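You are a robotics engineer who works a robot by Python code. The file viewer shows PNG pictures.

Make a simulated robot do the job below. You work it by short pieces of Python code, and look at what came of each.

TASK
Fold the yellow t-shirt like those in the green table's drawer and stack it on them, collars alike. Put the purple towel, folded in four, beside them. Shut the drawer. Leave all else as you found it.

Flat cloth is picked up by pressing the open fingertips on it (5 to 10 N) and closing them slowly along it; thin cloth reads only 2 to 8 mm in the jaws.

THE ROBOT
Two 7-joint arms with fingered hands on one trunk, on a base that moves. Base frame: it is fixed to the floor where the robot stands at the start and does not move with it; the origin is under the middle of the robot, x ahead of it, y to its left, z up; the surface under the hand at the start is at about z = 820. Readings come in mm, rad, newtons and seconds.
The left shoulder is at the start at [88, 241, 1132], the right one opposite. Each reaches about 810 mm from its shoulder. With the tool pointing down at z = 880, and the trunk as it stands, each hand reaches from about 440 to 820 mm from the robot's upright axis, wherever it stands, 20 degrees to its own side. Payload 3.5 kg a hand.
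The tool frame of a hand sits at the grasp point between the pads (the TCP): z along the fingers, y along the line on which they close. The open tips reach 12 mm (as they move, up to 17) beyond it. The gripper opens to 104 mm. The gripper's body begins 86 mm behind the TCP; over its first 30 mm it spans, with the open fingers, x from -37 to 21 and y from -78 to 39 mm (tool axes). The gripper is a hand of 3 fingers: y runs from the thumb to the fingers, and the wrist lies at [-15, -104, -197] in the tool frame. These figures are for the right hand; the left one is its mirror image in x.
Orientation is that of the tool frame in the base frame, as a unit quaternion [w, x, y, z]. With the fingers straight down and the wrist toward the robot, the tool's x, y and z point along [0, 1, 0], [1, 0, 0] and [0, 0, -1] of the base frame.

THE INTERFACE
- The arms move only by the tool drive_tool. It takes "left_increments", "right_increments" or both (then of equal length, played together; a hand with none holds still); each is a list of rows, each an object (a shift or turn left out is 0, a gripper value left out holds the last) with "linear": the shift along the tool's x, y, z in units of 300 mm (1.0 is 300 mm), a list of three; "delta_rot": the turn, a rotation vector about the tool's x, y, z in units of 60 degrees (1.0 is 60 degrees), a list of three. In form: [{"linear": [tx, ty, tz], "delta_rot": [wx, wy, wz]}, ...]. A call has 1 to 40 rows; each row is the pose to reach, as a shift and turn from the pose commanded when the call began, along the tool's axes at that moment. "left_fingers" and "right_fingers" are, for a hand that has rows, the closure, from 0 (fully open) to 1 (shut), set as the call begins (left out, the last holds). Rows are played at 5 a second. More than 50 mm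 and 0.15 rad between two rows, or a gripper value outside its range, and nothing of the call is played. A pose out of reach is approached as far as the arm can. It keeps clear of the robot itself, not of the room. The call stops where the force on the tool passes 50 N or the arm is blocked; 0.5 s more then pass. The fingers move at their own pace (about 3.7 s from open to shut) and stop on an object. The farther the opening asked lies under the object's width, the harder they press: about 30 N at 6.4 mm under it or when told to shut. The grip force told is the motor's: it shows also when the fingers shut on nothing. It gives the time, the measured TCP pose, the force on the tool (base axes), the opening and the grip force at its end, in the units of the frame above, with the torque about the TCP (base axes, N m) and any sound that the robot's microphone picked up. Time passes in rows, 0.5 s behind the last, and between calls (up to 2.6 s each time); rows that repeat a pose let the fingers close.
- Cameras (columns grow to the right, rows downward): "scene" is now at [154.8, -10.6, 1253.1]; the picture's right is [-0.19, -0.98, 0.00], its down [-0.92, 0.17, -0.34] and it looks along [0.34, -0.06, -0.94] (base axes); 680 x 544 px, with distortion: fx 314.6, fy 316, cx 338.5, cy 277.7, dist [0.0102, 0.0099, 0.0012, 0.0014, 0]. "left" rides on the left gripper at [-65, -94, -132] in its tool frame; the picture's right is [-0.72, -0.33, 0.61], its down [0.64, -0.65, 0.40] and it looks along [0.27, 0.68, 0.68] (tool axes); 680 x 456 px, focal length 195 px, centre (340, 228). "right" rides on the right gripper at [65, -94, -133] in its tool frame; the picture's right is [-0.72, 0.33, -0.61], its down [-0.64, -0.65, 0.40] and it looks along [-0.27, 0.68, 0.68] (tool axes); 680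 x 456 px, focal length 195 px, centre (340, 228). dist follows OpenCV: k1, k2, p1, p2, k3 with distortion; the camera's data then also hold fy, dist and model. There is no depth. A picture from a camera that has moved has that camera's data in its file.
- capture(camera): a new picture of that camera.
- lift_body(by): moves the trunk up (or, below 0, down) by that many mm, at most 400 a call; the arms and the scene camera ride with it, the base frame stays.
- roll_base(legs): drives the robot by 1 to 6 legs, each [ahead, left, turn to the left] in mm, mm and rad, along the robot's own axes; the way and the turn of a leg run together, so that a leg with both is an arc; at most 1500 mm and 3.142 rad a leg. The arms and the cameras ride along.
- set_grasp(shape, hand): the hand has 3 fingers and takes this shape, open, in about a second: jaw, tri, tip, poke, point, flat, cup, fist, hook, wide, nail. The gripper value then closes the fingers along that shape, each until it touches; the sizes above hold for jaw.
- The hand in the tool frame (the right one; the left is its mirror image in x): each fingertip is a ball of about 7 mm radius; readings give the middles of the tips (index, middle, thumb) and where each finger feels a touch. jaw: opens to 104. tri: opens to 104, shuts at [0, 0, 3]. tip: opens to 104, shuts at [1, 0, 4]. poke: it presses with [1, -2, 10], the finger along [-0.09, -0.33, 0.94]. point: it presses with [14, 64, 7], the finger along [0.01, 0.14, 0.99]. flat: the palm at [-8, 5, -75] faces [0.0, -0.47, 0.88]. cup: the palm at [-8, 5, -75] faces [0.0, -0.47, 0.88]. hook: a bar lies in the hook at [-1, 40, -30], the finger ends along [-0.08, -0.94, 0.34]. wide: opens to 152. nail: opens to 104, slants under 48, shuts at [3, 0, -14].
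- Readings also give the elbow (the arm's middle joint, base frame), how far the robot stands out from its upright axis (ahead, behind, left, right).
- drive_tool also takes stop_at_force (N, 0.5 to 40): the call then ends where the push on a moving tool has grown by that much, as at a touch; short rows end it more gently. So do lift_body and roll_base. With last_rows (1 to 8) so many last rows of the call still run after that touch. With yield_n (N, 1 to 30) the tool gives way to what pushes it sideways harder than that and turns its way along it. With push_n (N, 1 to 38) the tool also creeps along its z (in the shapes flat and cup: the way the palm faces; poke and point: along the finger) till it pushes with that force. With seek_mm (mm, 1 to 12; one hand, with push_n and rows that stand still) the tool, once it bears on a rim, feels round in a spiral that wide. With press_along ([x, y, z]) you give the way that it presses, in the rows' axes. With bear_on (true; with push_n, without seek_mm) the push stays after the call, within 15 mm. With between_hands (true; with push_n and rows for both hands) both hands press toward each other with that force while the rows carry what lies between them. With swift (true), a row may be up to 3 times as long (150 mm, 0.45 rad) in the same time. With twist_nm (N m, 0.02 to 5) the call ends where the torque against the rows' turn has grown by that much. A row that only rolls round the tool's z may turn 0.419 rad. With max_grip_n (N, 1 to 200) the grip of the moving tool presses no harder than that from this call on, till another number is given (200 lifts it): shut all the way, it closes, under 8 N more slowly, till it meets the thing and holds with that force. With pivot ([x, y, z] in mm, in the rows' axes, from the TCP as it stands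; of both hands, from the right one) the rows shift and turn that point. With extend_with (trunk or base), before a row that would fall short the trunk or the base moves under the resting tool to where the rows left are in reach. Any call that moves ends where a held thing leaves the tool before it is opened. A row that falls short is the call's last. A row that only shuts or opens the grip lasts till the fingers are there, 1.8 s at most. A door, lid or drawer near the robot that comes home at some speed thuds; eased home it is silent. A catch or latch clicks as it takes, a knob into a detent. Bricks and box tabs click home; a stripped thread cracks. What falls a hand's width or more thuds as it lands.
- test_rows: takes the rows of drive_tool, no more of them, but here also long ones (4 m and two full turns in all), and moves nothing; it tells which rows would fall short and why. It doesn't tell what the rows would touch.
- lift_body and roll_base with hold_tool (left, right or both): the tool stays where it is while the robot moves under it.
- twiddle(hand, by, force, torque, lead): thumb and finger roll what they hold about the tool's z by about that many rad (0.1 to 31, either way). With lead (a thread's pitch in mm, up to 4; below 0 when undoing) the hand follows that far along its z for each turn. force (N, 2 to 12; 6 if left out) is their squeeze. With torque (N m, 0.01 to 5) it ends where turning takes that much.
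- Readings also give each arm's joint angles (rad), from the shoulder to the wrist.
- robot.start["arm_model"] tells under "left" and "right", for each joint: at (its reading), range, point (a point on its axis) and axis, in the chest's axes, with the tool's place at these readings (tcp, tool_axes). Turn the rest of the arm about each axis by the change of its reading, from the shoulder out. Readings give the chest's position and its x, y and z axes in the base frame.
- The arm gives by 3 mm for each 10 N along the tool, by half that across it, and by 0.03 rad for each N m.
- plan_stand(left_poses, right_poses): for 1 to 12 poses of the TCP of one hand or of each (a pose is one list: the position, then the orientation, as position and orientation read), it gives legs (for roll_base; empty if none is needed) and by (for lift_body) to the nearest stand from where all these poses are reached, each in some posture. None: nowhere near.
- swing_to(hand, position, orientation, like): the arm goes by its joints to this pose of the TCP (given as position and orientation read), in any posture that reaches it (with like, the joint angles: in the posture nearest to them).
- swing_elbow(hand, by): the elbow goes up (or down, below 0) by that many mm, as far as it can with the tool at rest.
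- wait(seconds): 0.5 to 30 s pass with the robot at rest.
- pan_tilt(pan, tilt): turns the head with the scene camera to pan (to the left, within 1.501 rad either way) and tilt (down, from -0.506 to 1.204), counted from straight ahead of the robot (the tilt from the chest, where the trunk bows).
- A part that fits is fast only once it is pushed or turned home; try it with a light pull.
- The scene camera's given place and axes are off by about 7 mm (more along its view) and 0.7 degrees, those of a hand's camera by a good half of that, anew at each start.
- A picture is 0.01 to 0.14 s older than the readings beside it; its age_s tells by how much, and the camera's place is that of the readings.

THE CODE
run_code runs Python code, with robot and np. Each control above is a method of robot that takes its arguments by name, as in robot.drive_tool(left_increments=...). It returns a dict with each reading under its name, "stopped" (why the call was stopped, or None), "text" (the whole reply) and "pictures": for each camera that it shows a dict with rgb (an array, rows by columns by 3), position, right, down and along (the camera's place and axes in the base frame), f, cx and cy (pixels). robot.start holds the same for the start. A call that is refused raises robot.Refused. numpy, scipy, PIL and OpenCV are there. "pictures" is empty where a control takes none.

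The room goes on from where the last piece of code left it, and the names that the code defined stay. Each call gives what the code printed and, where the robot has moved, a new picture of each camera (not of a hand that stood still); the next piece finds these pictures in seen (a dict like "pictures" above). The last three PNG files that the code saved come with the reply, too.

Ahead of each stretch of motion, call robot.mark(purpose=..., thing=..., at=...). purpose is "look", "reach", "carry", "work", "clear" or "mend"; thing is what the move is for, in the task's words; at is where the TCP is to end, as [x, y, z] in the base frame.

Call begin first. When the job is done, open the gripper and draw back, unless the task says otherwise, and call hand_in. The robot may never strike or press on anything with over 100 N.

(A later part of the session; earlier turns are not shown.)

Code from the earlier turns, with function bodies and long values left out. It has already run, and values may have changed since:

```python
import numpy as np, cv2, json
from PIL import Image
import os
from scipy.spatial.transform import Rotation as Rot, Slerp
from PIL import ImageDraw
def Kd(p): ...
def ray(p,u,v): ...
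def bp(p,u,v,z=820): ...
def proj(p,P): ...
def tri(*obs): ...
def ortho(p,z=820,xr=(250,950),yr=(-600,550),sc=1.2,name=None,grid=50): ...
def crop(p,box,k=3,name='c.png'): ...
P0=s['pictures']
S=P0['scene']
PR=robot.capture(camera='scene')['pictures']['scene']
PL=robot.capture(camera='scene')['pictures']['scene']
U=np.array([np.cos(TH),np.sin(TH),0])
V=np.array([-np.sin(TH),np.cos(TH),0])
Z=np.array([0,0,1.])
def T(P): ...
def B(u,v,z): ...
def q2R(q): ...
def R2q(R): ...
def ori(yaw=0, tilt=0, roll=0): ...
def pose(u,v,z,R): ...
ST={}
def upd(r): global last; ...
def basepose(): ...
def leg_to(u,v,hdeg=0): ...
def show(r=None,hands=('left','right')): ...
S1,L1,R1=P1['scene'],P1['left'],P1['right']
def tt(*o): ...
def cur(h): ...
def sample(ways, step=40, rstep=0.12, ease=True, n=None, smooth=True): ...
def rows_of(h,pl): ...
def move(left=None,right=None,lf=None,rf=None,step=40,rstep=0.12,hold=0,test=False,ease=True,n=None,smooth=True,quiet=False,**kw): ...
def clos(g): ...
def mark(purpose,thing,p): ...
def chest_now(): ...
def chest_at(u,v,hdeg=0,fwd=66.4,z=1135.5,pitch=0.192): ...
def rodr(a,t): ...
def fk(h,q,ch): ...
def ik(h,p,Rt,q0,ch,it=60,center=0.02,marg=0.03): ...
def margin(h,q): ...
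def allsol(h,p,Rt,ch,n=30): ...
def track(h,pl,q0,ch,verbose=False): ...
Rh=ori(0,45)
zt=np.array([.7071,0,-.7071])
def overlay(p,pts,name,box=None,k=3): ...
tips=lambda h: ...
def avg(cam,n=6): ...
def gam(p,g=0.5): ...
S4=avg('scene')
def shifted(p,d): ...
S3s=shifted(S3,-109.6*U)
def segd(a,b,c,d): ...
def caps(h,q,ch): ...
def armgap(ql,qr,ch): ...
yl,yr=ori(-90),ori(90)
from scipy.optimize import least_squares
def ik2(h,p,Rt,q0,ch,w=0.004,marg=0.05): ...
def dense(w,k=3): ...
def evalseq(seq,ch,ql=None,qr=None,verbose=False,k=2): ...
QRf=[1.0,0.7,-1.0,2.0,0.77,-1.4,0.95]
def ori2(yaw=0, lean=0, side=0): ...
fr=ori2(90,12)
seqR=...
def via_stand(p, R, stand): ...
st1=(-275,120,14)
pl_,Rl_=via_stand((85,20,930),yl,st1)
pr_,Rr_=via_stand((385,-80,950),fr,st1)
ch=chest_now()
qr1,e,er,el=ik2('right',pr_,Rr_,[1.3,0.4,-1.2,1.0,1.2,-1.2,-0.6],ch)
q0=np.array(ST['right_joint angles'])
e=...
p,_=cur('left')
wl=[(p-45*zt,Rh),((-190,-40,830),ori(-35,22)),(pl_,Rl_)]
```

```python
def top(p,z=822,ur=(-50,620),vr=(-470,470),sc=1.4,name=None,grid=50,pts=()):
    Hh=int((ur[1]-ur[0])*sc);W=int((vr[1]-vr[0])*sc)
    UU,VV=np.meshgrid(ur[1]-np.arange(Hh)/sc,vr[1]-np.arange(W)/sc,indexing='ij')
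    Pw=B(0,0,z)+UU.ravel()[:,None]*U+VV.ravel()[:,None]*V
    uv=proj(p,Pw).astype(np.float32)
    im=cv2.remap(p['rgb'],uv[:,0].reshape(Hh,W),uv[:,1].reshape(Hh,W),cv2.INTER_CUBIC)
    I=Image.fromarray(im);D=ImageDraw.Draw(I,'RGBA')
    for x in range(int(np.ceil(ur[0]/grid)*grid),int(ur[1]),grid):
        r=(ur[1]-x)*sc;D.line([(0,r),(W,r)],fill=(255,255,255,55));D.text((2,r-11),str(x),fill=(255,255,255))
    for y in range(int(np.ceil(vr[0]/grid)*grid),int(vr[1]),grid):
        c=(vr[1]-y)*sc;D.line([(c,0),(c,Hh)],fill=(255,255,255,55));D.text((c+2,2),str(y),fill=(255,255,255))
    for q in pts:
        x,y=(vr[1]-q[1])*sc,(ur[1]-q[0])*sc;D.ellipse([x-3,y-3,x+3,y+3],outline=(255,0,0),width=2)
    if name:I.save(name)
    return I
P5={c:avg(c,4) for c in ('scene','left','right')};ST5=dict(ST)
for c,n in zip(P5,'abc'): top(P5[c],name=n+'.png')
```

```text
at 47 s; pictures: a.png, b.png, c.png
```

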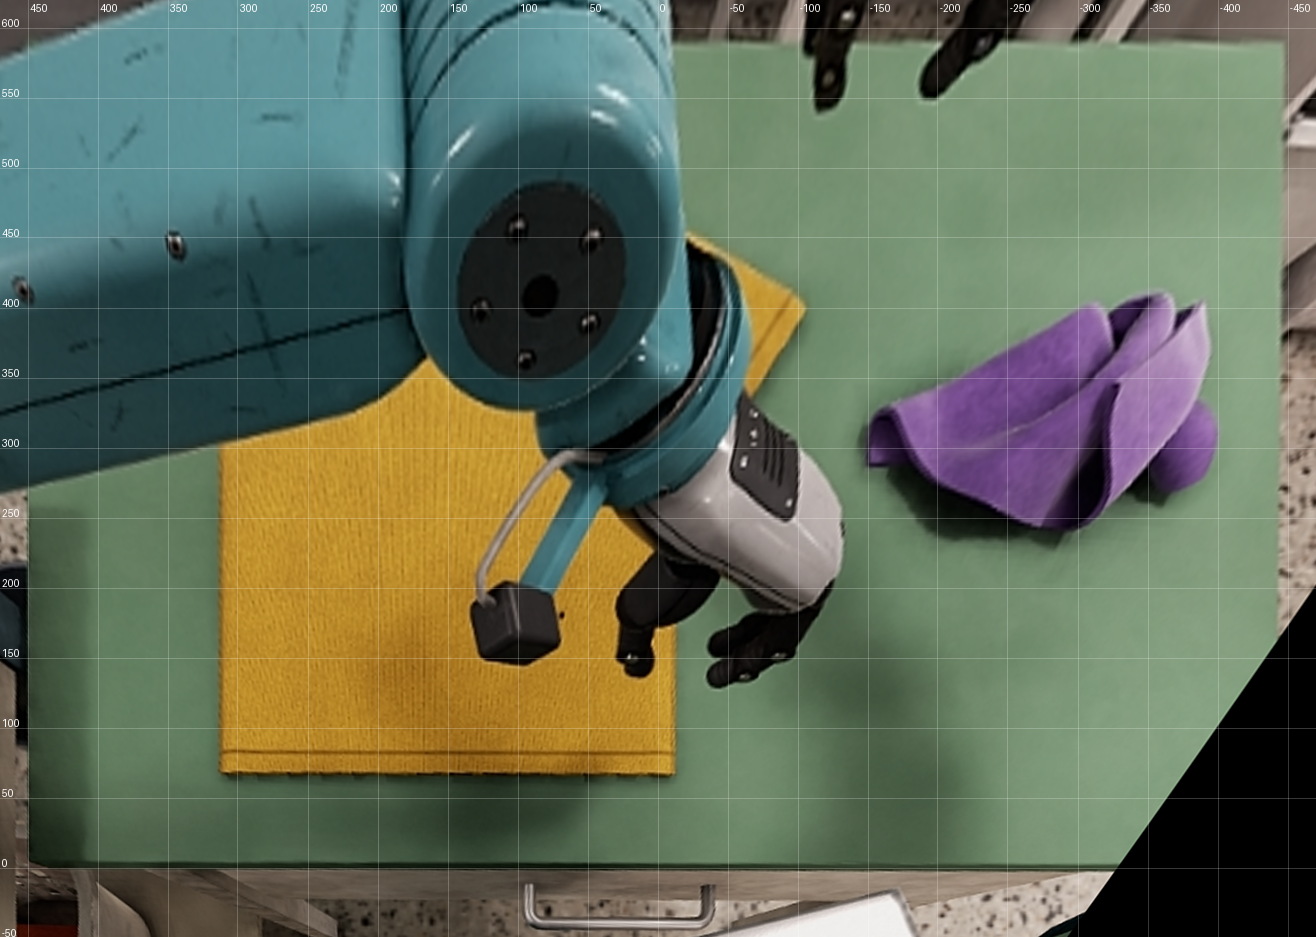

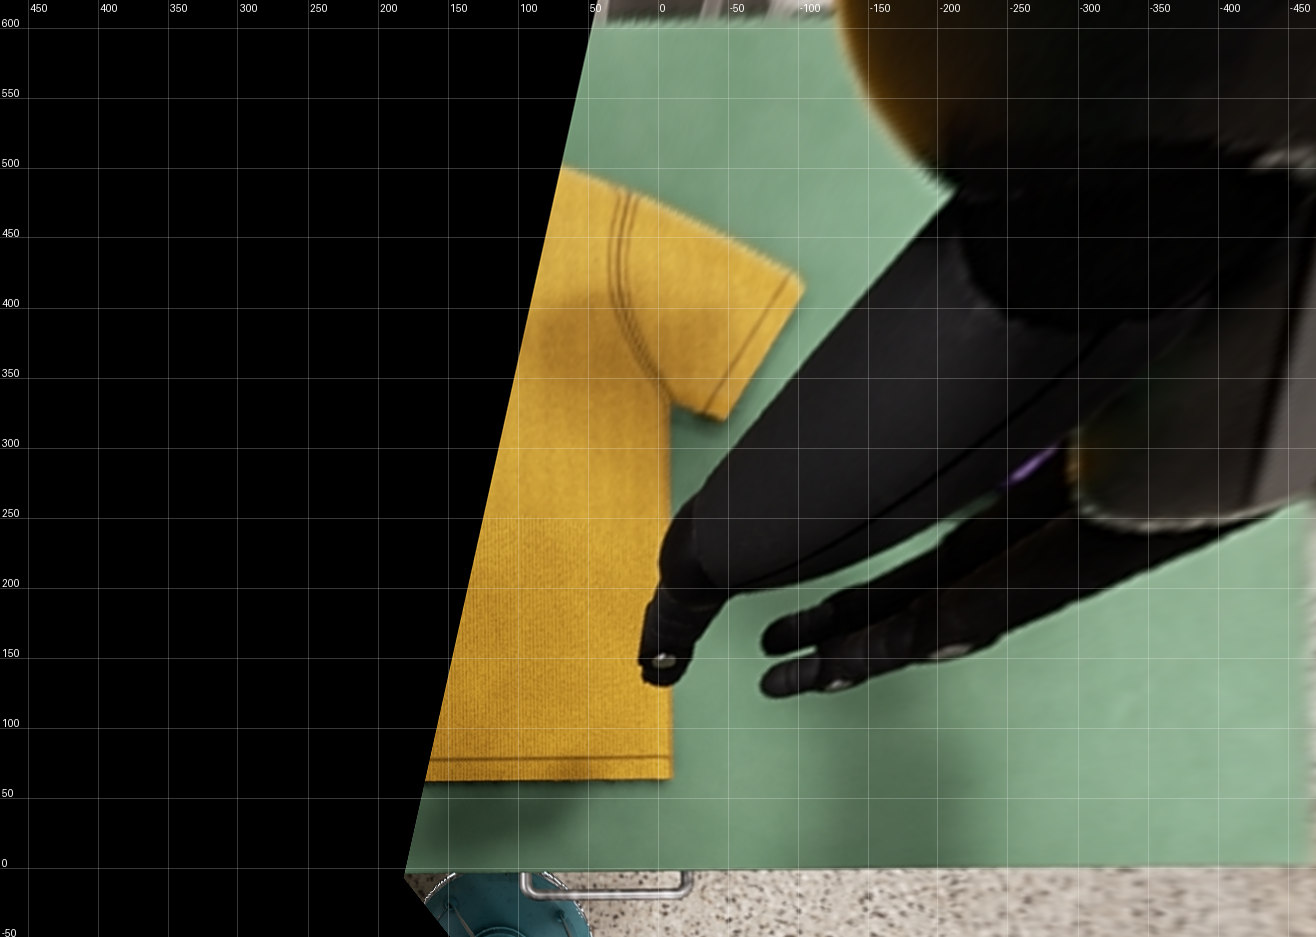

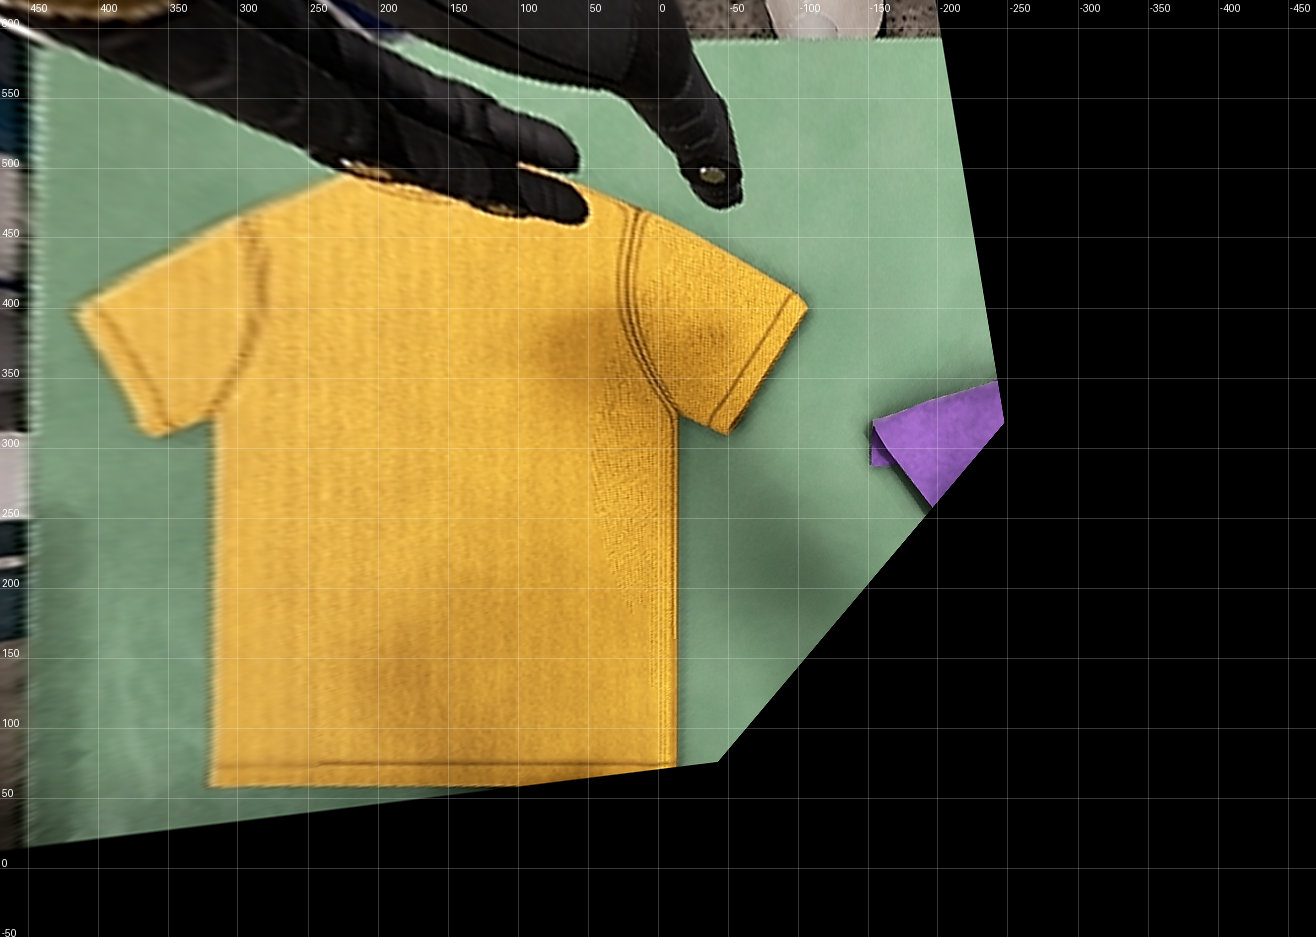

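```python
def from_top(p,x,y,z=822,ur=(-50,620),vr=(-470,470),sc=1.4): return proj(p,B(ur[1]-y/sc,vr[1]-x/sc,z))[0]
def from_o(p,x,y): return proj(p,[950-y/1.2,550-x/1.2,820])[0]
OBS=[]
def add(cam,p,d,f=None):
    for k,xy in d.items(): OBS.append((cam,p,k,np.array(f(p,*xy) if f else xy,float)))
add('scene',P5['scene'],dict(hemL=(221,772),hemR=(675,774),tipR=(806,307),BR=(1284,43),FL=(28,862),tw=(868,465)),from_top)
add('left',P5['left'],dict(hemR=(672,779),tipR=(806,286),lowR=(724,420),pitR=(671,402)),from_top)
add('right',P5['right'],dict(hemL=(208,786),tipL=(73,313),lowL=(152,438),pitR=(678,414),lowR=(728,435),tipR=(808,307),tw=(871,465)),from_top)
add('scene',S,dict(hemL=(377,557),hemR=(740,699),tipR=(990,369),lowR=(888,444),pitR=(853,413),colL=(696,108),colR=(812,153),tipL=(418,143),FL=(199,567),tw=(989,515)),from_o)
add('right',P0['right'],dict(tipR=(993,363),lowR=(890,440),pitR=(856,410),colL=(689,96),colR=(811,145),tw=(996,512)),from_o)
add('left',P0['left'],dict(hemL=(353,566),FL=(167,576),lowR=(899,440),pitR=(861,407),colL=(689,77),colR=(814,127)),from_o)
add('scene',S,dict(h1=(375.5,303),h2=(287.5,287),FR=(654,336)))
add('scene',S1,dict(h1=(337,268.5),FR=(508,238),hemR=(310,220),BR=(447,122)))
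add('left',L1,dict(h1=(402.5,190),h2=(342,242),hemR=(335.5,168)))
add('right',R1,dict(h1=(221,98.5),h2=(139.5,23),hemR=(226,11),FR=(385,197)))
add('scene',PL,dict(hemL=(569,374),FL=(511,295)));add('scene',PR,dict(hemR=(114,534),tipR=(32,343)))
add('left',P5['left'],dict(FR=(334,127)))
def tipsB(st,h): return [np.array(st[h+'_position'])+q2R(st[h+'_orientation']).apply(t) for t in st[h+'_fingertips']]
overlay(P5['scene'],[T(x) for x in tipsB(ST5,'left')],'a.png',(380,280,490,335),9)
overlay(P5['scene'],[T(x) for x in tipsB(ST5,'right')],'b.png',(405,120,505,175),9)
overlay(P5['right'],[T(x) for x in tipsB(ST5,'right')],'c.png',(300,215,390,325),8)
overlay(P5['left'],[T(x) for x in tipsB(ST5,'left')],'d.png',(300,215,390,325),8)
def cat(names,out,vert=False):
    I=[Image.open(n) for n in names]
    W=max(i.width for i in I) if vert else sum(i.width for i in I);Hh=sum(i.height for i in I) if vert else max(i.height for i in I)
    O_=Image.new('RGB',(W,Hh));x=0
    for i in I: O_.paste(i,(0,x) if vert else (x,0));x+=i.height if vert else i.width
    for n in names: os.remove(n)
    O_.save(out)
cat(['a.png','b.png'],'e.png',True);cat(['c.png','d.png'],'f.png')
```

```text
at 47 s; pictures: e.png, f.png
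```

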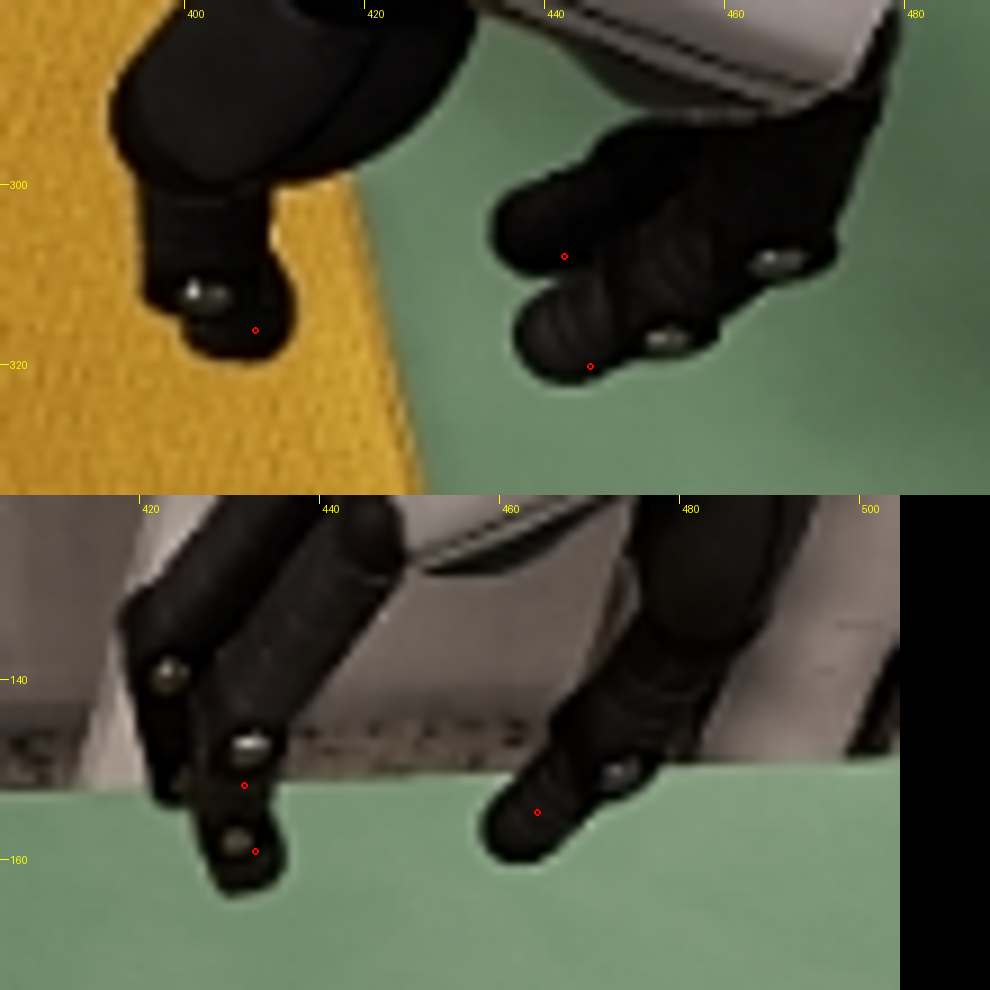

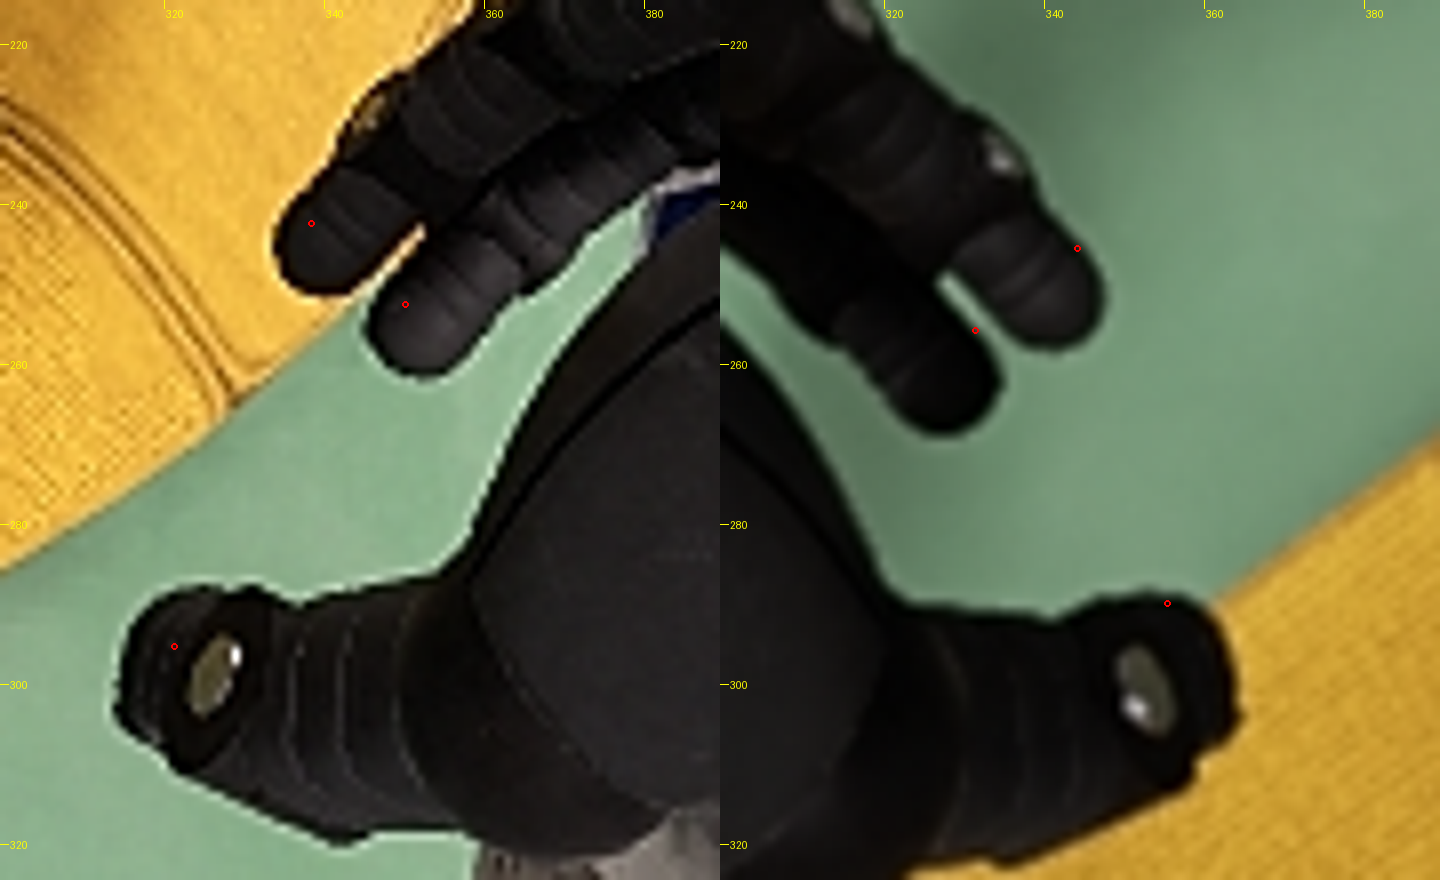

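```python
FIX=[]
tl,tr=tipsB(ST5,'left'),tipsB(ST5,'right')
for X,uv in zip(tl,[(442.3,316.5),(439.7,304.7),(406.2,313.8)]): FIX.append(('scene',P5['scene'],X,np.array(uv)))
for X,uv in zip([tr[0],tr[2]],[(431.5,159.5),(462.3,156)]): FIX.append(('scene',P5['scene'],X,np.array(uv)))
for X,uv in zip(tr,[(340.5,244.7),(352.3,254.7),(323,297)]): FIX.append(('right',P5['right'],X,np.array(uv)))
for X,uv in zip(tl,[(340.7,251.5),(327.5,262),(354.5,297.5)]): FIX.append(('left',P5['left'],X,np.array(uv)))
def corr(p,c):
    M=np.stack([p['right'],p['down'],p['along']],1);q=dict(p)
    q['position']=np.array(p['position'])+M@c[:3];M2=M@Rot.from_rotvec(c[3:]/1000).as_matrix()
    q['right'],q['down'],q['along']=M2.T;return q
keys=sorted({k for _,_,k,_ in OBS});cams=['scene','left','right']
X0=np.array([tri(*[(p,*uv) for c,p,k,uv in OBS if k==kk])[0] if sum(k==kk for _,_,k,_ in OBS)>1 else [bp(p,*uv) for c,p,k,uv in OBS if k==kk][0] for kk in keys])
def res(x):
    C=dict(zip(cams,x[:18].reshape(3,6)));zt_=x[18];X=dict(zip(keys,x[19:].reshape(-1,3)));r=[]
    for c,p,k,uv in OBS: r+=list((proj(corr(p,C[c]),X[k])[0]-uv)/0.8)
    for c,p,Xf,uv in FIX: r+=list((proj(corr(p,C[c]),Xf)[0]-uv)/1.2)
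    for c in cams:
        f=1 if c=='scene' else .6;r+=list(C[c][:3]/(np.array([4,4,7])*f))+list(C[c][3:]/(9*f))
    for k in keys:
        if k in('FL','FR','BR'): r.append((X[k][2]-zt_)/.5)
        elif k not in('h1','h2'): r.append((X[k][2]-zt_-3)/1.)
    return np.array(r)
sol=least_squares(res,np.r_[np.zeros(18),820,X0.ravel()],loss='soft_l1');x=sol.x
CAL=dict(zip(cams,x[:18].reshape(3,6)));print(CAL,'table z',x[18],'rms',np.sqrt(np.mean(sol.fun**2)))
for k,X in zip(keys,x[19:].reshape(-1,3)): print(k,T(X))
def pic(cam,n=3): return corr(avg(cam,n),CAL[cam])
```

```text
{'scene': array([  0.8,   1.2, -12.9,  -3.6,  -4.1,  -3.1]), 'left': array([ 2.3, -3.2,  9.1,  0.8,  6.2,  6.8]), 'right': array([-1.1, -2.2, -1.9, -1.8, -1.4,  2.1])} table z 819.5121320110511 rms 0.8319732860338188
BR [ 594.9 -455.2  819.5]
FL [ -3.8 459.6 819.2]
FR [  -1.7 -452.   819.5]
colL [511.6 205.8 822.8]
colR [513.  100.  822.3]
h1 [ -0.5 -76.9 720.5]
h2 [  0.2  83.6 720.7]
hemL [ 59.1 316.2 823.6]
hemR [ 60.5 -13.6 822.3]
lowL [305.  360.3 822.5]
lowR [306.9 -51.1 823.3]
pitR [321.7 -14.4 822.2]
tipL [396.2 413.3 822.9]
tipR [ 397.9 -107.5  822.4]
tw [ 284.7 -152.8  822.4]
at 47 s; pictures: none, as the robot has not moved
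```

```python
S4c=corr(S4,CAL['scene']);S3c=corr(S3s,CAL['scene'])
for a,b in [((262,258.5),(255.2,290.5)),((224.5,259.5),(214,292)),((277.5,264),(272,297.5)),((268,325.5),(260.3,373))]: tt((S3c,*a),(S4c,*b))
print([T(bp(S4c,*uv,686)) for uv in [(195,298),(272,297.5),(260.5,373),(174,377),(210,380),(255.2,290.5),(214,292),(183,332),(265,335)]])
RL=ori(-90,2);RR=Rot.from_rotvec(-V*np.radians(4))*ori(90,2.5)
gl=np.array([80,11.5,833.5]);gr=np.array([392,-74,833.5])
up=np.array([0,0,1.])
r=move(left=[(gl+8*up,RL),(gl,RL),((80,62,880),RL),((80,115,845),RL)],right=[(gr+8*up,RR),(gr,RR),((392,62,940),RR),((392,205,845),RR)],test=True)
if 'short' not in r['text']:
    mark("reach","yellow t-shirt, right side",gr)
    move(left=[(gl+5*up,RL)],right=[(gr+5*up,RR)],lf=clos(28),rf=clos(32),step=28)
    move(left=[(None,None)],right=[(None,None)],n=1,hold=5,push_n=6)
```

```text
[-37.5 124.9 684.4] [0.1, 0.1]
[-45.4 222.3 689.5] [0.1, 0.1]
[-64.6  78.9 691.2] [0.1, 0.1]
[-253.5   76.5  693.5] [0.2, 0.2]
[array([-60.6, 264.9, 686. ]), array([-60.6,  80.2, 686. ]), array([-250.1,   77.9,  686. ]), array([-256.7,  248.4,  686. ]), array([-263.6,  175.4,  686. ]), array([-38.8, 124.2, 686. ]), array([-42.7, 224. , 686. ]), array([-154.2,  263.6,  686. ]), array([-163.3,   81.8,  686. ])]
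TEST 14 rows: every row is in reach
left fingertips at the last pose, as now bent (base frame): [[416.0, 30.0, 842.0], [432.0, 23.0, 842.0], [438.0, 70.0, 841.0]]
right fingertips at the last pose, as now bent (base frame): [[758.0, 46.0, 842.0], [773.0, 40.0, 843.0], [743.0, -8.0, 841.0]]
t 49.1 stopped None base [-267.1  116.6   14.1] chest [173.6, 169.3, 1135.0] trunk [-230.0, 524.0]
  left T [ 80.1  12.5 838. ] F [0.4 0.1 0.6] gap 27.9 grip 0.0 elbow [  44.5  398.1 1035. ] q [1.44, -0.05, -1.6, 1.68, 1.32, -0.91, -0.11]
  right T [391.9 -73.5 838.2] F [-0.4  0.1  0.1] gap 32.2 grip 0.1 elbow [ 120. -248. 1039.] q [1.25, 0.84, -0.94, 1.02, 1.82, -1.33, -1.36]
  extra {"left joints allow a turn about the tool's z of": [1.047, -1.745], "right joints allow a turn about the tool's z of": [3.84, -0.524]}
t 50.7 stopped None base [-267.1  116.6   14.1] chest [173.2, 169.8, 1135.1] trunk [-230.0, 524.0]
  left T [ 79.6  12.3 833.7] F [-0.1  0.9  5.4] gap 28.2 grip 0.1 elbow [  43.6  397.8 1033. ] q [1.43, -0.05, -1.61, 1.67, 1.31, -0.91, -0.12]
  right T [393.2 -72.9 835.1] F [-1.8 -0.6  7.2] gap 30.7 grip 0.0 elbow [ 120.2 -245.8 1037. ] q [1.25, 0.83, -0.94, 1.0, 1.81, -1.32, -1.36]
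  extra {'left_mean force': [0.15, 0.43, 3.81], 'right_mean force': [-0.93, 0.05, 4.22], "left joints allow a turn about the tool's z of": [1.047, -1.745], "right joints allow a turn about the tool's z of": [3.84, -0.524]}
at 51 s; pictures: scene, right, left
```

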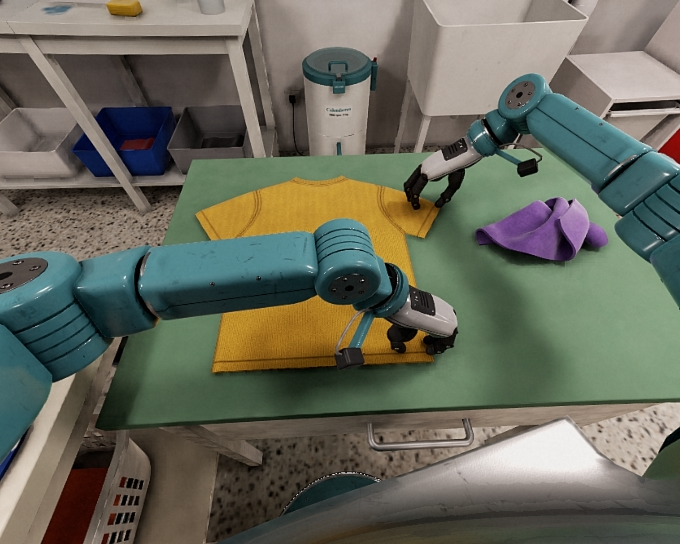

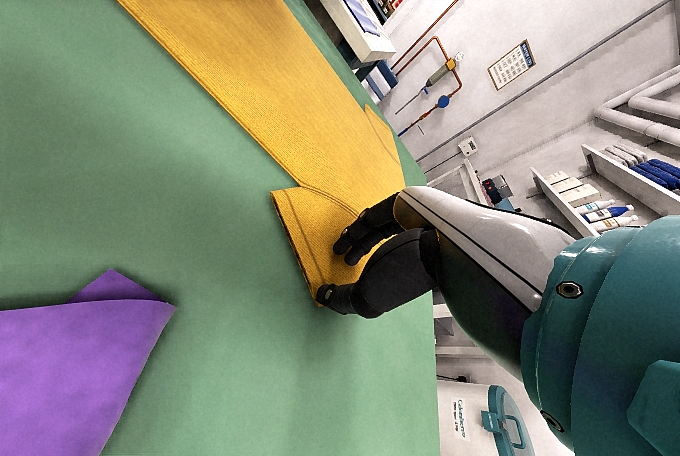

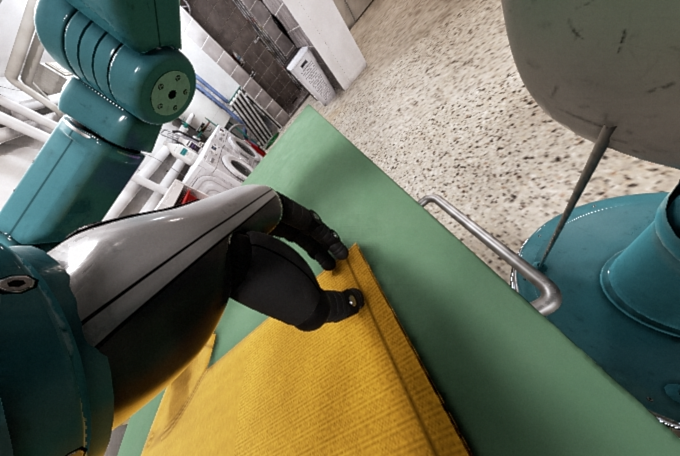

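```python
pl_,Rl_=cur('left');pr_,Rr_=cur('right')
mark("work","yellow t-shirt, right side",pr_+[0,11,0])
move(left=[(pl_+[0,9,0],None)],right=[(pr_+[0,11,0],None)],n=4,ease=False,hold=4,lf=1,rf=1,push_n=6,max_grip_n=25)
print(ST['left_fingertips'],ST['right_fingertips'])
def near(name='z.png',hands=('left','right'),k=4):
    ns=[]
    for h in hands:
        crop(gam(robot.capture(camera=h)['pictures'][h],.75),(260,190,430,370),k,h+'_.png');ns.append(h+'_.png')
    cat(ns,name)
near()
```

```text
t 52.9 stopped None base [-267.1  116.5   14.1] chest [173.2, 169.6, 1135.0] trunk [-230.0, 524.0]
  left T [ 80.2  20.3 833.8] F [-0.3 -0.3  4.2] gap 0.0 grip 25.1 elbow [  42.5  406.  1032. ] q [1.43, -0.02, -1.61, 1.69, 1.32, -0.91, -0.12]
  right T [393.5 -61.6 834.3] F [-0.8 -0.7  6.9] gap 0.0 grip 25.1 elbow [ 123.4 -240.2 1036. ] q [1.25, 0.81, -0.94, 1.0, 1.8, -1.32, -1.35]
  extra {'left_mean force': [-0.14, 0.46, 5.72], 'right_mean force': [-1.03, -0.51, 5.75], "left joints allow a turn about the tool's z of": [1.047, -1.745], "right joints allow a turn about the tool's z of": [3.84, -0.524]}
[[-5.9, 2.1, 4.0], [11.9, -0.6, 3.2], [0.5, -10.5, 4.1]] [[5.7, 3.2, 4.3], [-8.6, 1.2, 4.4], [0.2, -9.5, 3.2]]
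at 53 s; pictures: scene, right, left, z.png
```

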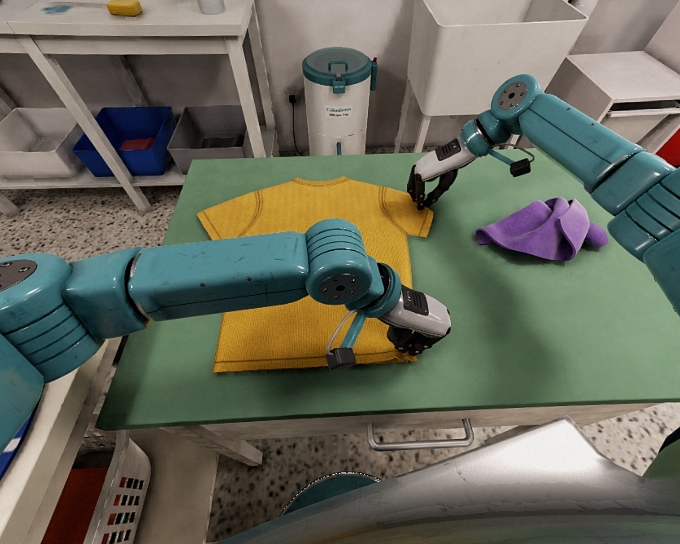

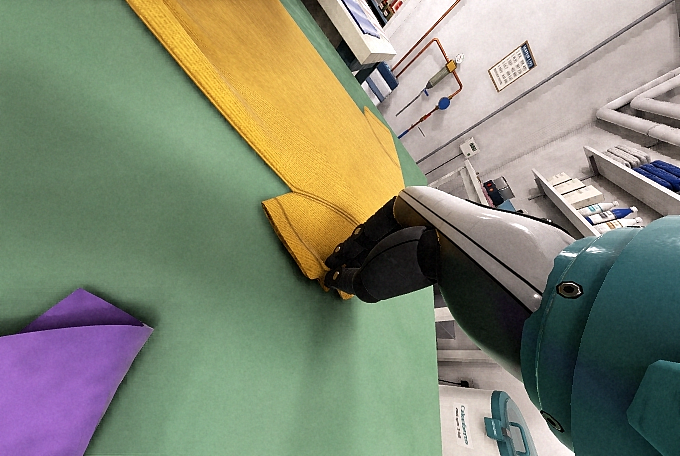

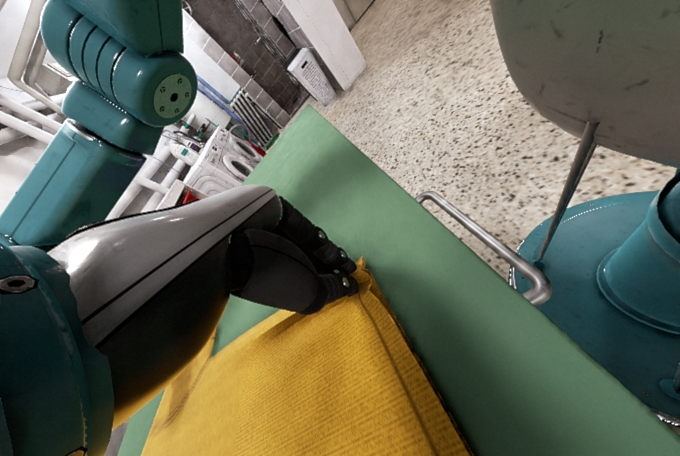

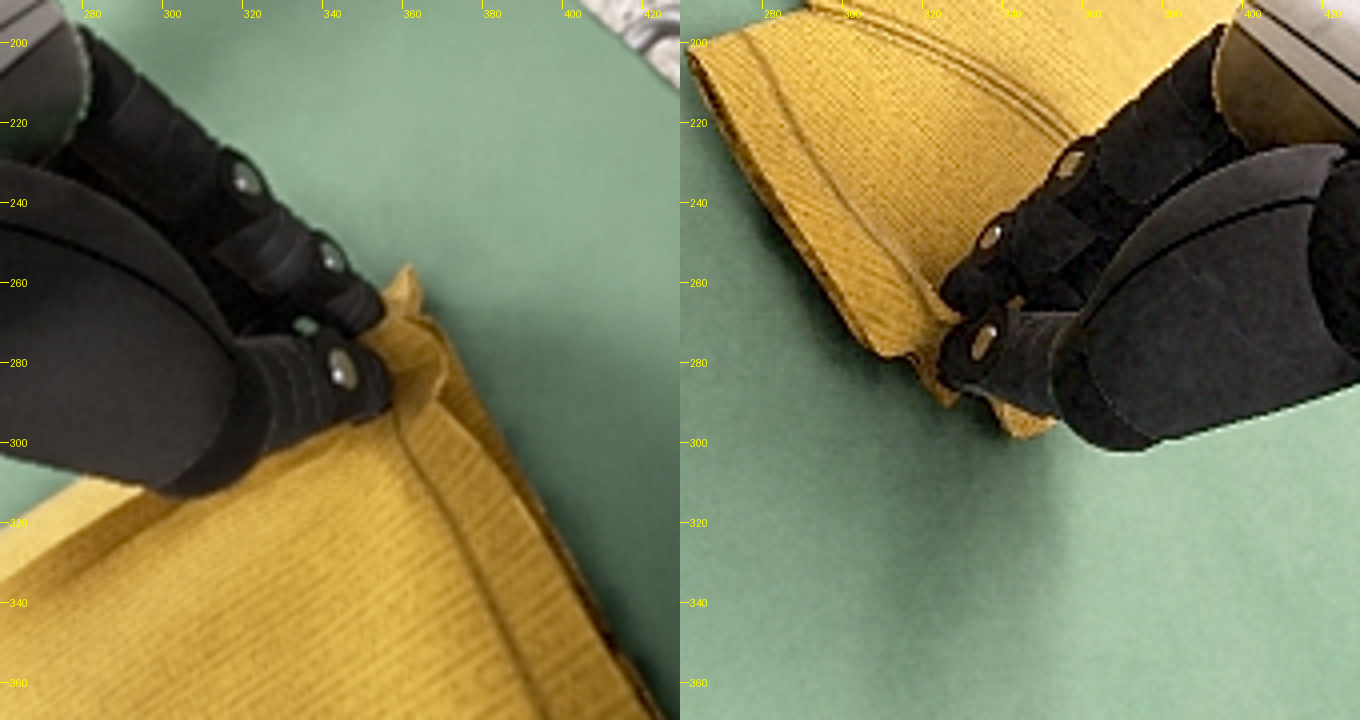

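```python
def side(R,a): return Rot.from_rotvec(U*np.radians(a))*R   # a>0: fingertips point to the left
def arc(p0,vf,d,zf,angs,hk=0.9,u1=None,z0=None):
    # points of a fold arc about the line v=vf; d signed start offset (v-vf)
    out=[]
    for a in angs:
        t=np.radians(a);out.append(np.array([p0[0],vf+d*np.cos(t),zf+abs(d)*hk*np.sin(t)]))
    return out
pl_,_=cur('left');pr_,_=cur('right')
wl=[((80,27,848),RL),((80,42,858),side(RL,-6)),((80,62,862),side(RL,-15))]
wr=[((392,-45,880),RR),((392,0,918),side(RR,-6)),((392,62,930),side(RR,-15))]
el_=[((80,80,856),side(RL,-28)),((80,93,845),side(RL,-35))];er_=[((392,135,905),side(RR,-28)),((392,178,850),side(RR,-35))]
r=move(left=wl+el_,right=wr+er_,test=True)
mark("work","yellow t-shirt, right side",(392,178,850))
move(left=wl,right=wr,step=20)
near()
```

```text
TEST 9 rows: right hand would fall short: row 8, 9 (row 8: the arm is stretched; short by 8.0 mm and 0.017 rad; the last pose is in reach with the trunk moved by -150.0 mm; with extend_with the robot looks for a place from which the rows are in reach)
left fingertips at the last pose, as now bent (base frame): [[414.0, 27.0, 841.0], [432.0, 22.0, 840.0], [424.0, 34.0, 834.0]]
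right fingertips at the last pose, as now bent (base frame): [[736.0, -5.0, 840.0], [752.0, -14.0, 844.0], [740.0, -16.0, 848.0]]
t 56.8 stopped None base [-267.1  116.5   14.1] chest [173.7, 169.1, 1135.5] trunk [-230.0, 524.0]
  left T [ 80.6  62.5 860.2] F [-0.1  0.4  0.6] gap 0.0 grip 25.0 elbow [   9.7  486.6 1007. ] q [1.33, 0.26, -1.5, 1.89, 1.43, -0.74, -0.33]
  right T [391.7  61.5 925.8] F [-0.2  0.3  0.3] gap 0.0 grip 25.1 elbow [ 169.6 -155.4 1091. ] q [1.57, 0.53, -1.12, 1.08, 1.53, -1.46, -0.87]
  extra {"left joints allow a turn about the tool's z of": [2.967, -0.698], "right joints allow a turn about the tool's z of": [3.142, -0.524]}
at 57 s; pictures: scene, right, left, z.png
```

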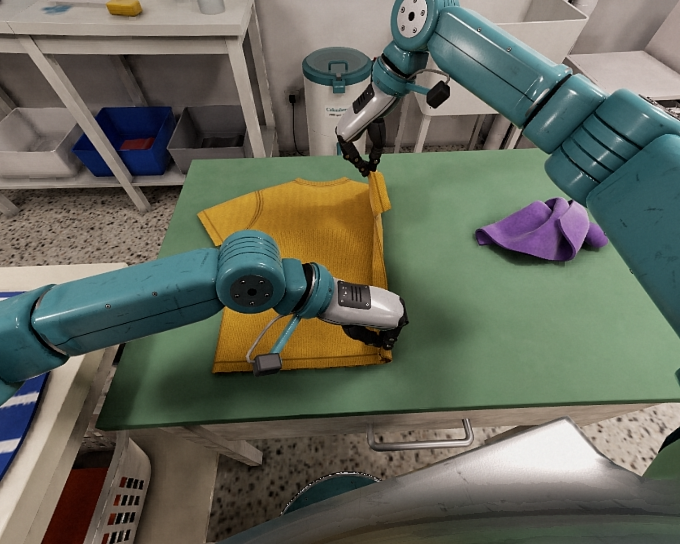

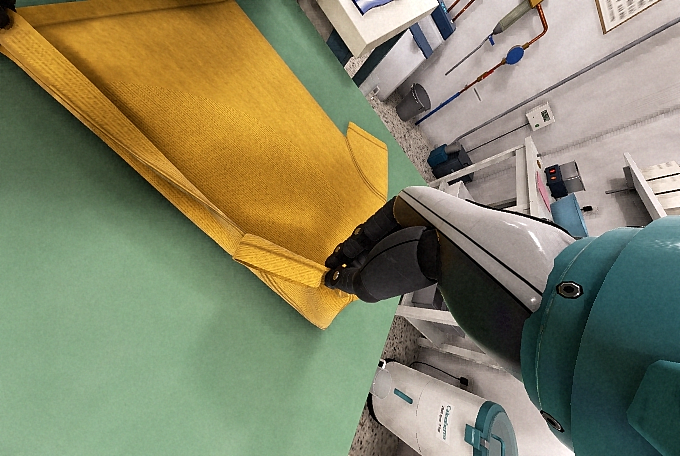

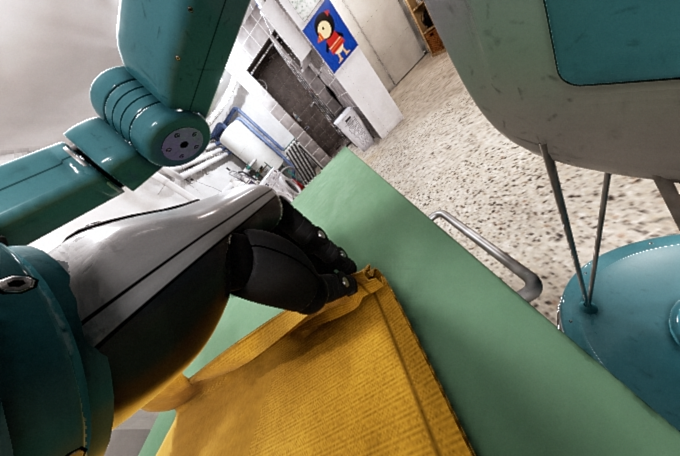

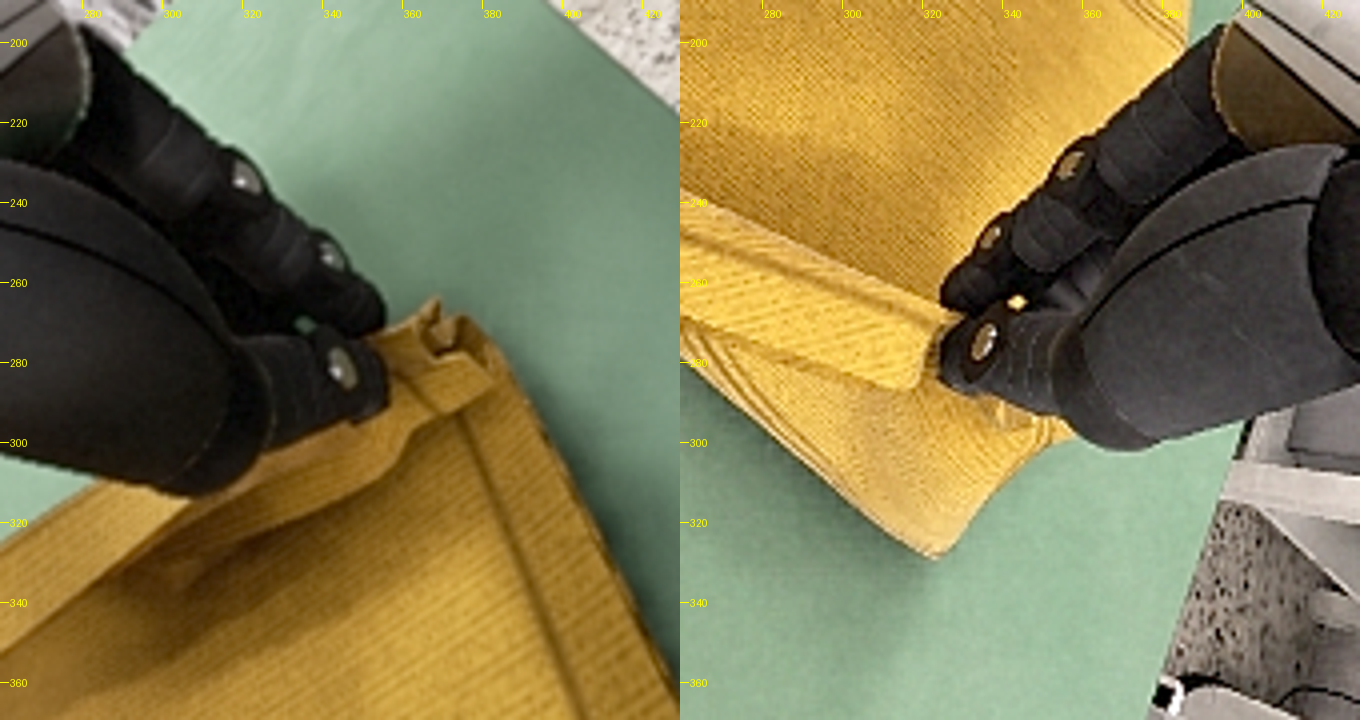

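```python
Q={c:pic(c) for c in ('scene','left','right')}
crop(Q['scene'],(300,140,440,385),4,'a.png');crop(gam(Q['left'],.75),(130,240,430,456),3,'b.png');cat(['a.png','b.png'],'c.png')
crop(Q['right'],(0,0,400,345),3,'d.png')
```

```text
at 57 s; pictures: c.png, d.png
```

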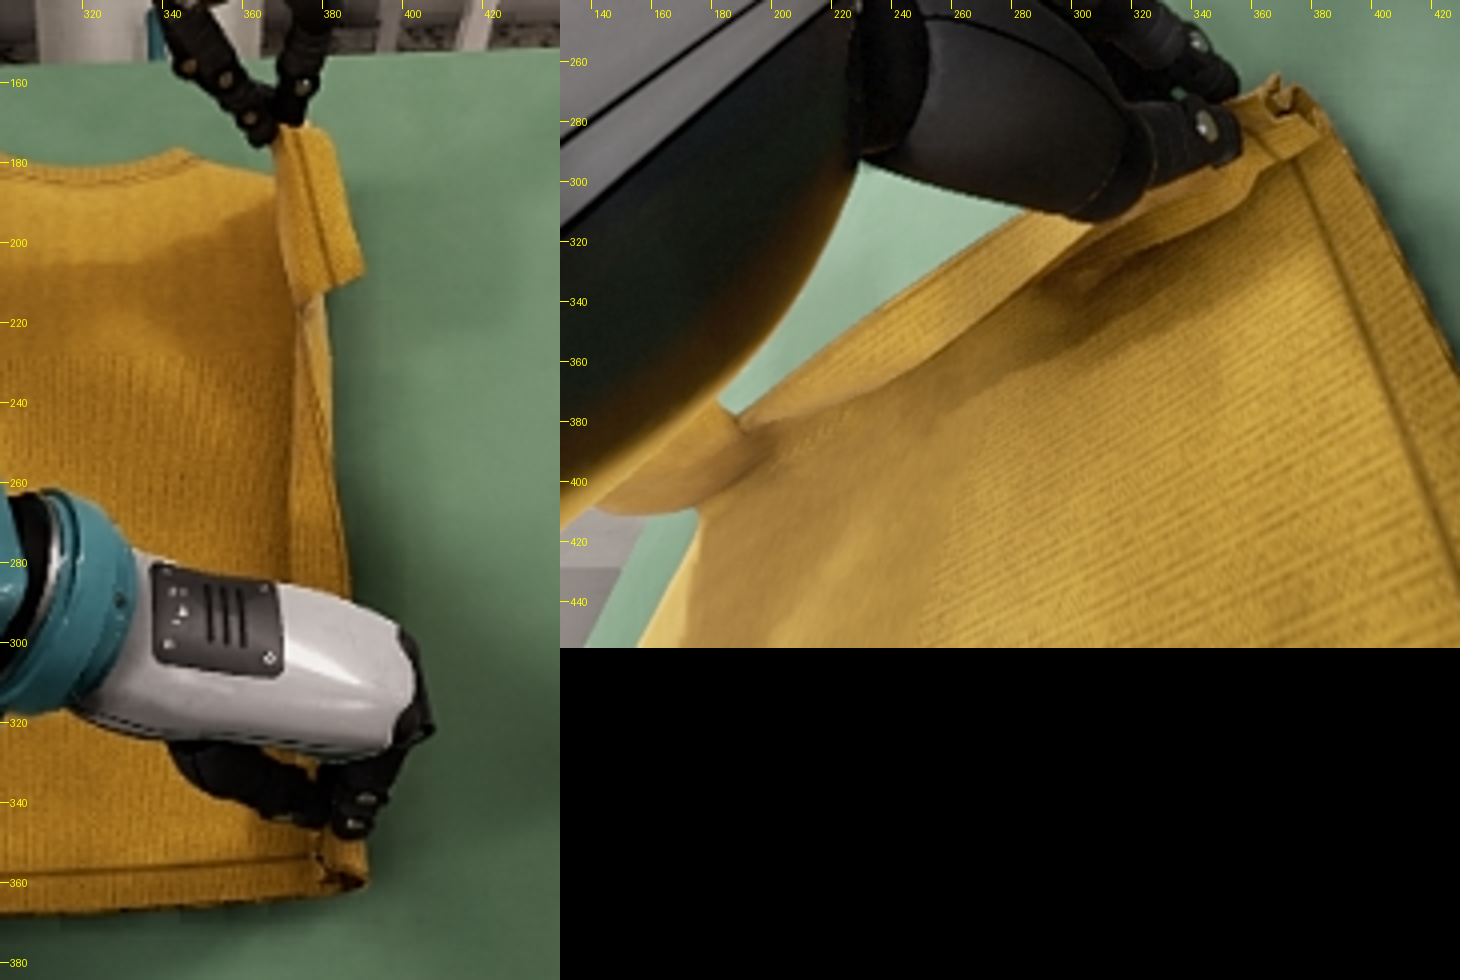

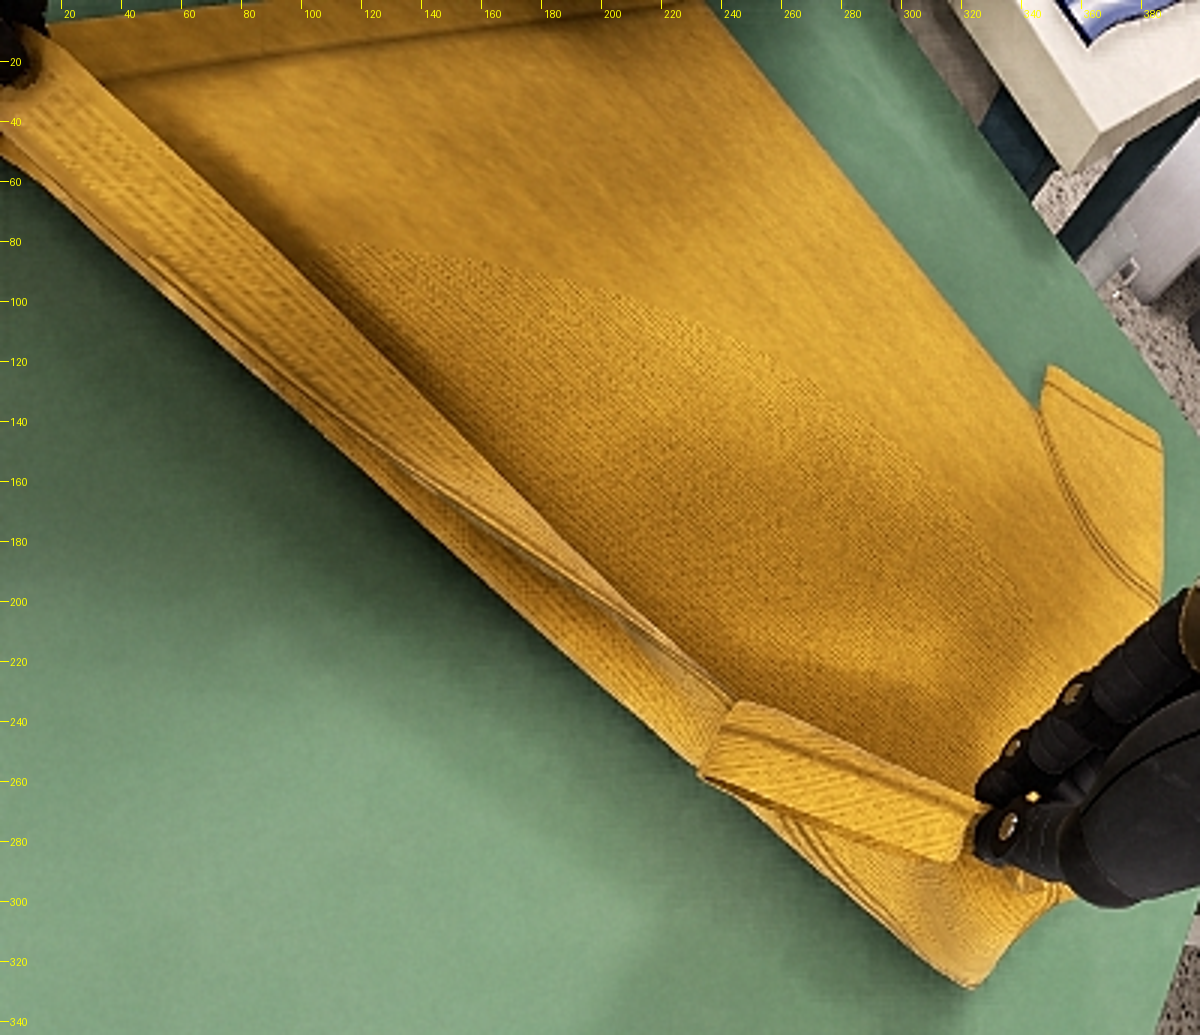

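```python
def lean(R,a): return Rot.from_rotvec(-V*np.radians(a))*R
el_=[((80,82,857),side(RL,-28)),((80,97,846),side(RL,-40))];er_=[((392,135,903),lean(side(RR,-26),6)),((392,178,850),lean(side(RR,-35),12))]
r=move(left=el_,right=er_,test=True)
if 'short' not in r['text']:
    move(left=el_,right=er_,step=20);near()
    Q={c:pic(c) for c in ('scene','left','right')}
    top(Q['scene'],z=826,vr=(-150,450),ur=(0,560),sc=1.8,name='a.png')
```

```text
TEST 5 rows: every row is in reach
left fingertips at the last pose, as now bent (base frame): [[415.0, 30.0, 844.0], [432.0, 26.0, 843.0], [425.0, 37.0, 837.0]]
right fingertips at the last pose, as now bent (base frame): [[738.0, -5.0, 844.0], [753.0, -14.0, 851.0], [740.0, -16.0, 853.0]]
t 59.7 stopped None base [-267.6  120.9   14.1] chest [167.4, 159.3, 1138.7] trunk [-230.0, 524.0]
  left T [ 98.9  99.2 855.3] F [-1.3  1.   1.8] gap 0.0 grip 24.9 elbow [-73.6 529.  937. ] q [0.95, 0.47, -1.24, 1.8, 2.0, -0.66, -1.24]
  right T [390.8 169.9 846.8] F [0.7 1.6 0.6] gap 0.0 grip 25.8 elbow [ 160.8  -12.8 1078. ] q [1.55, 0.06, -1.38, 0.77, 1.13, -1.32, -0.65]
  extra {"left joints allow a turn about the tool's z of": [2.793, -0.349], "right joints allow a turn about the tool's z of": [2.094, -0.175], 'the left forearm leant on something, up to 312 N': ''}
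at 60 s; pictures: scene, right, left, z.png, a.png
```

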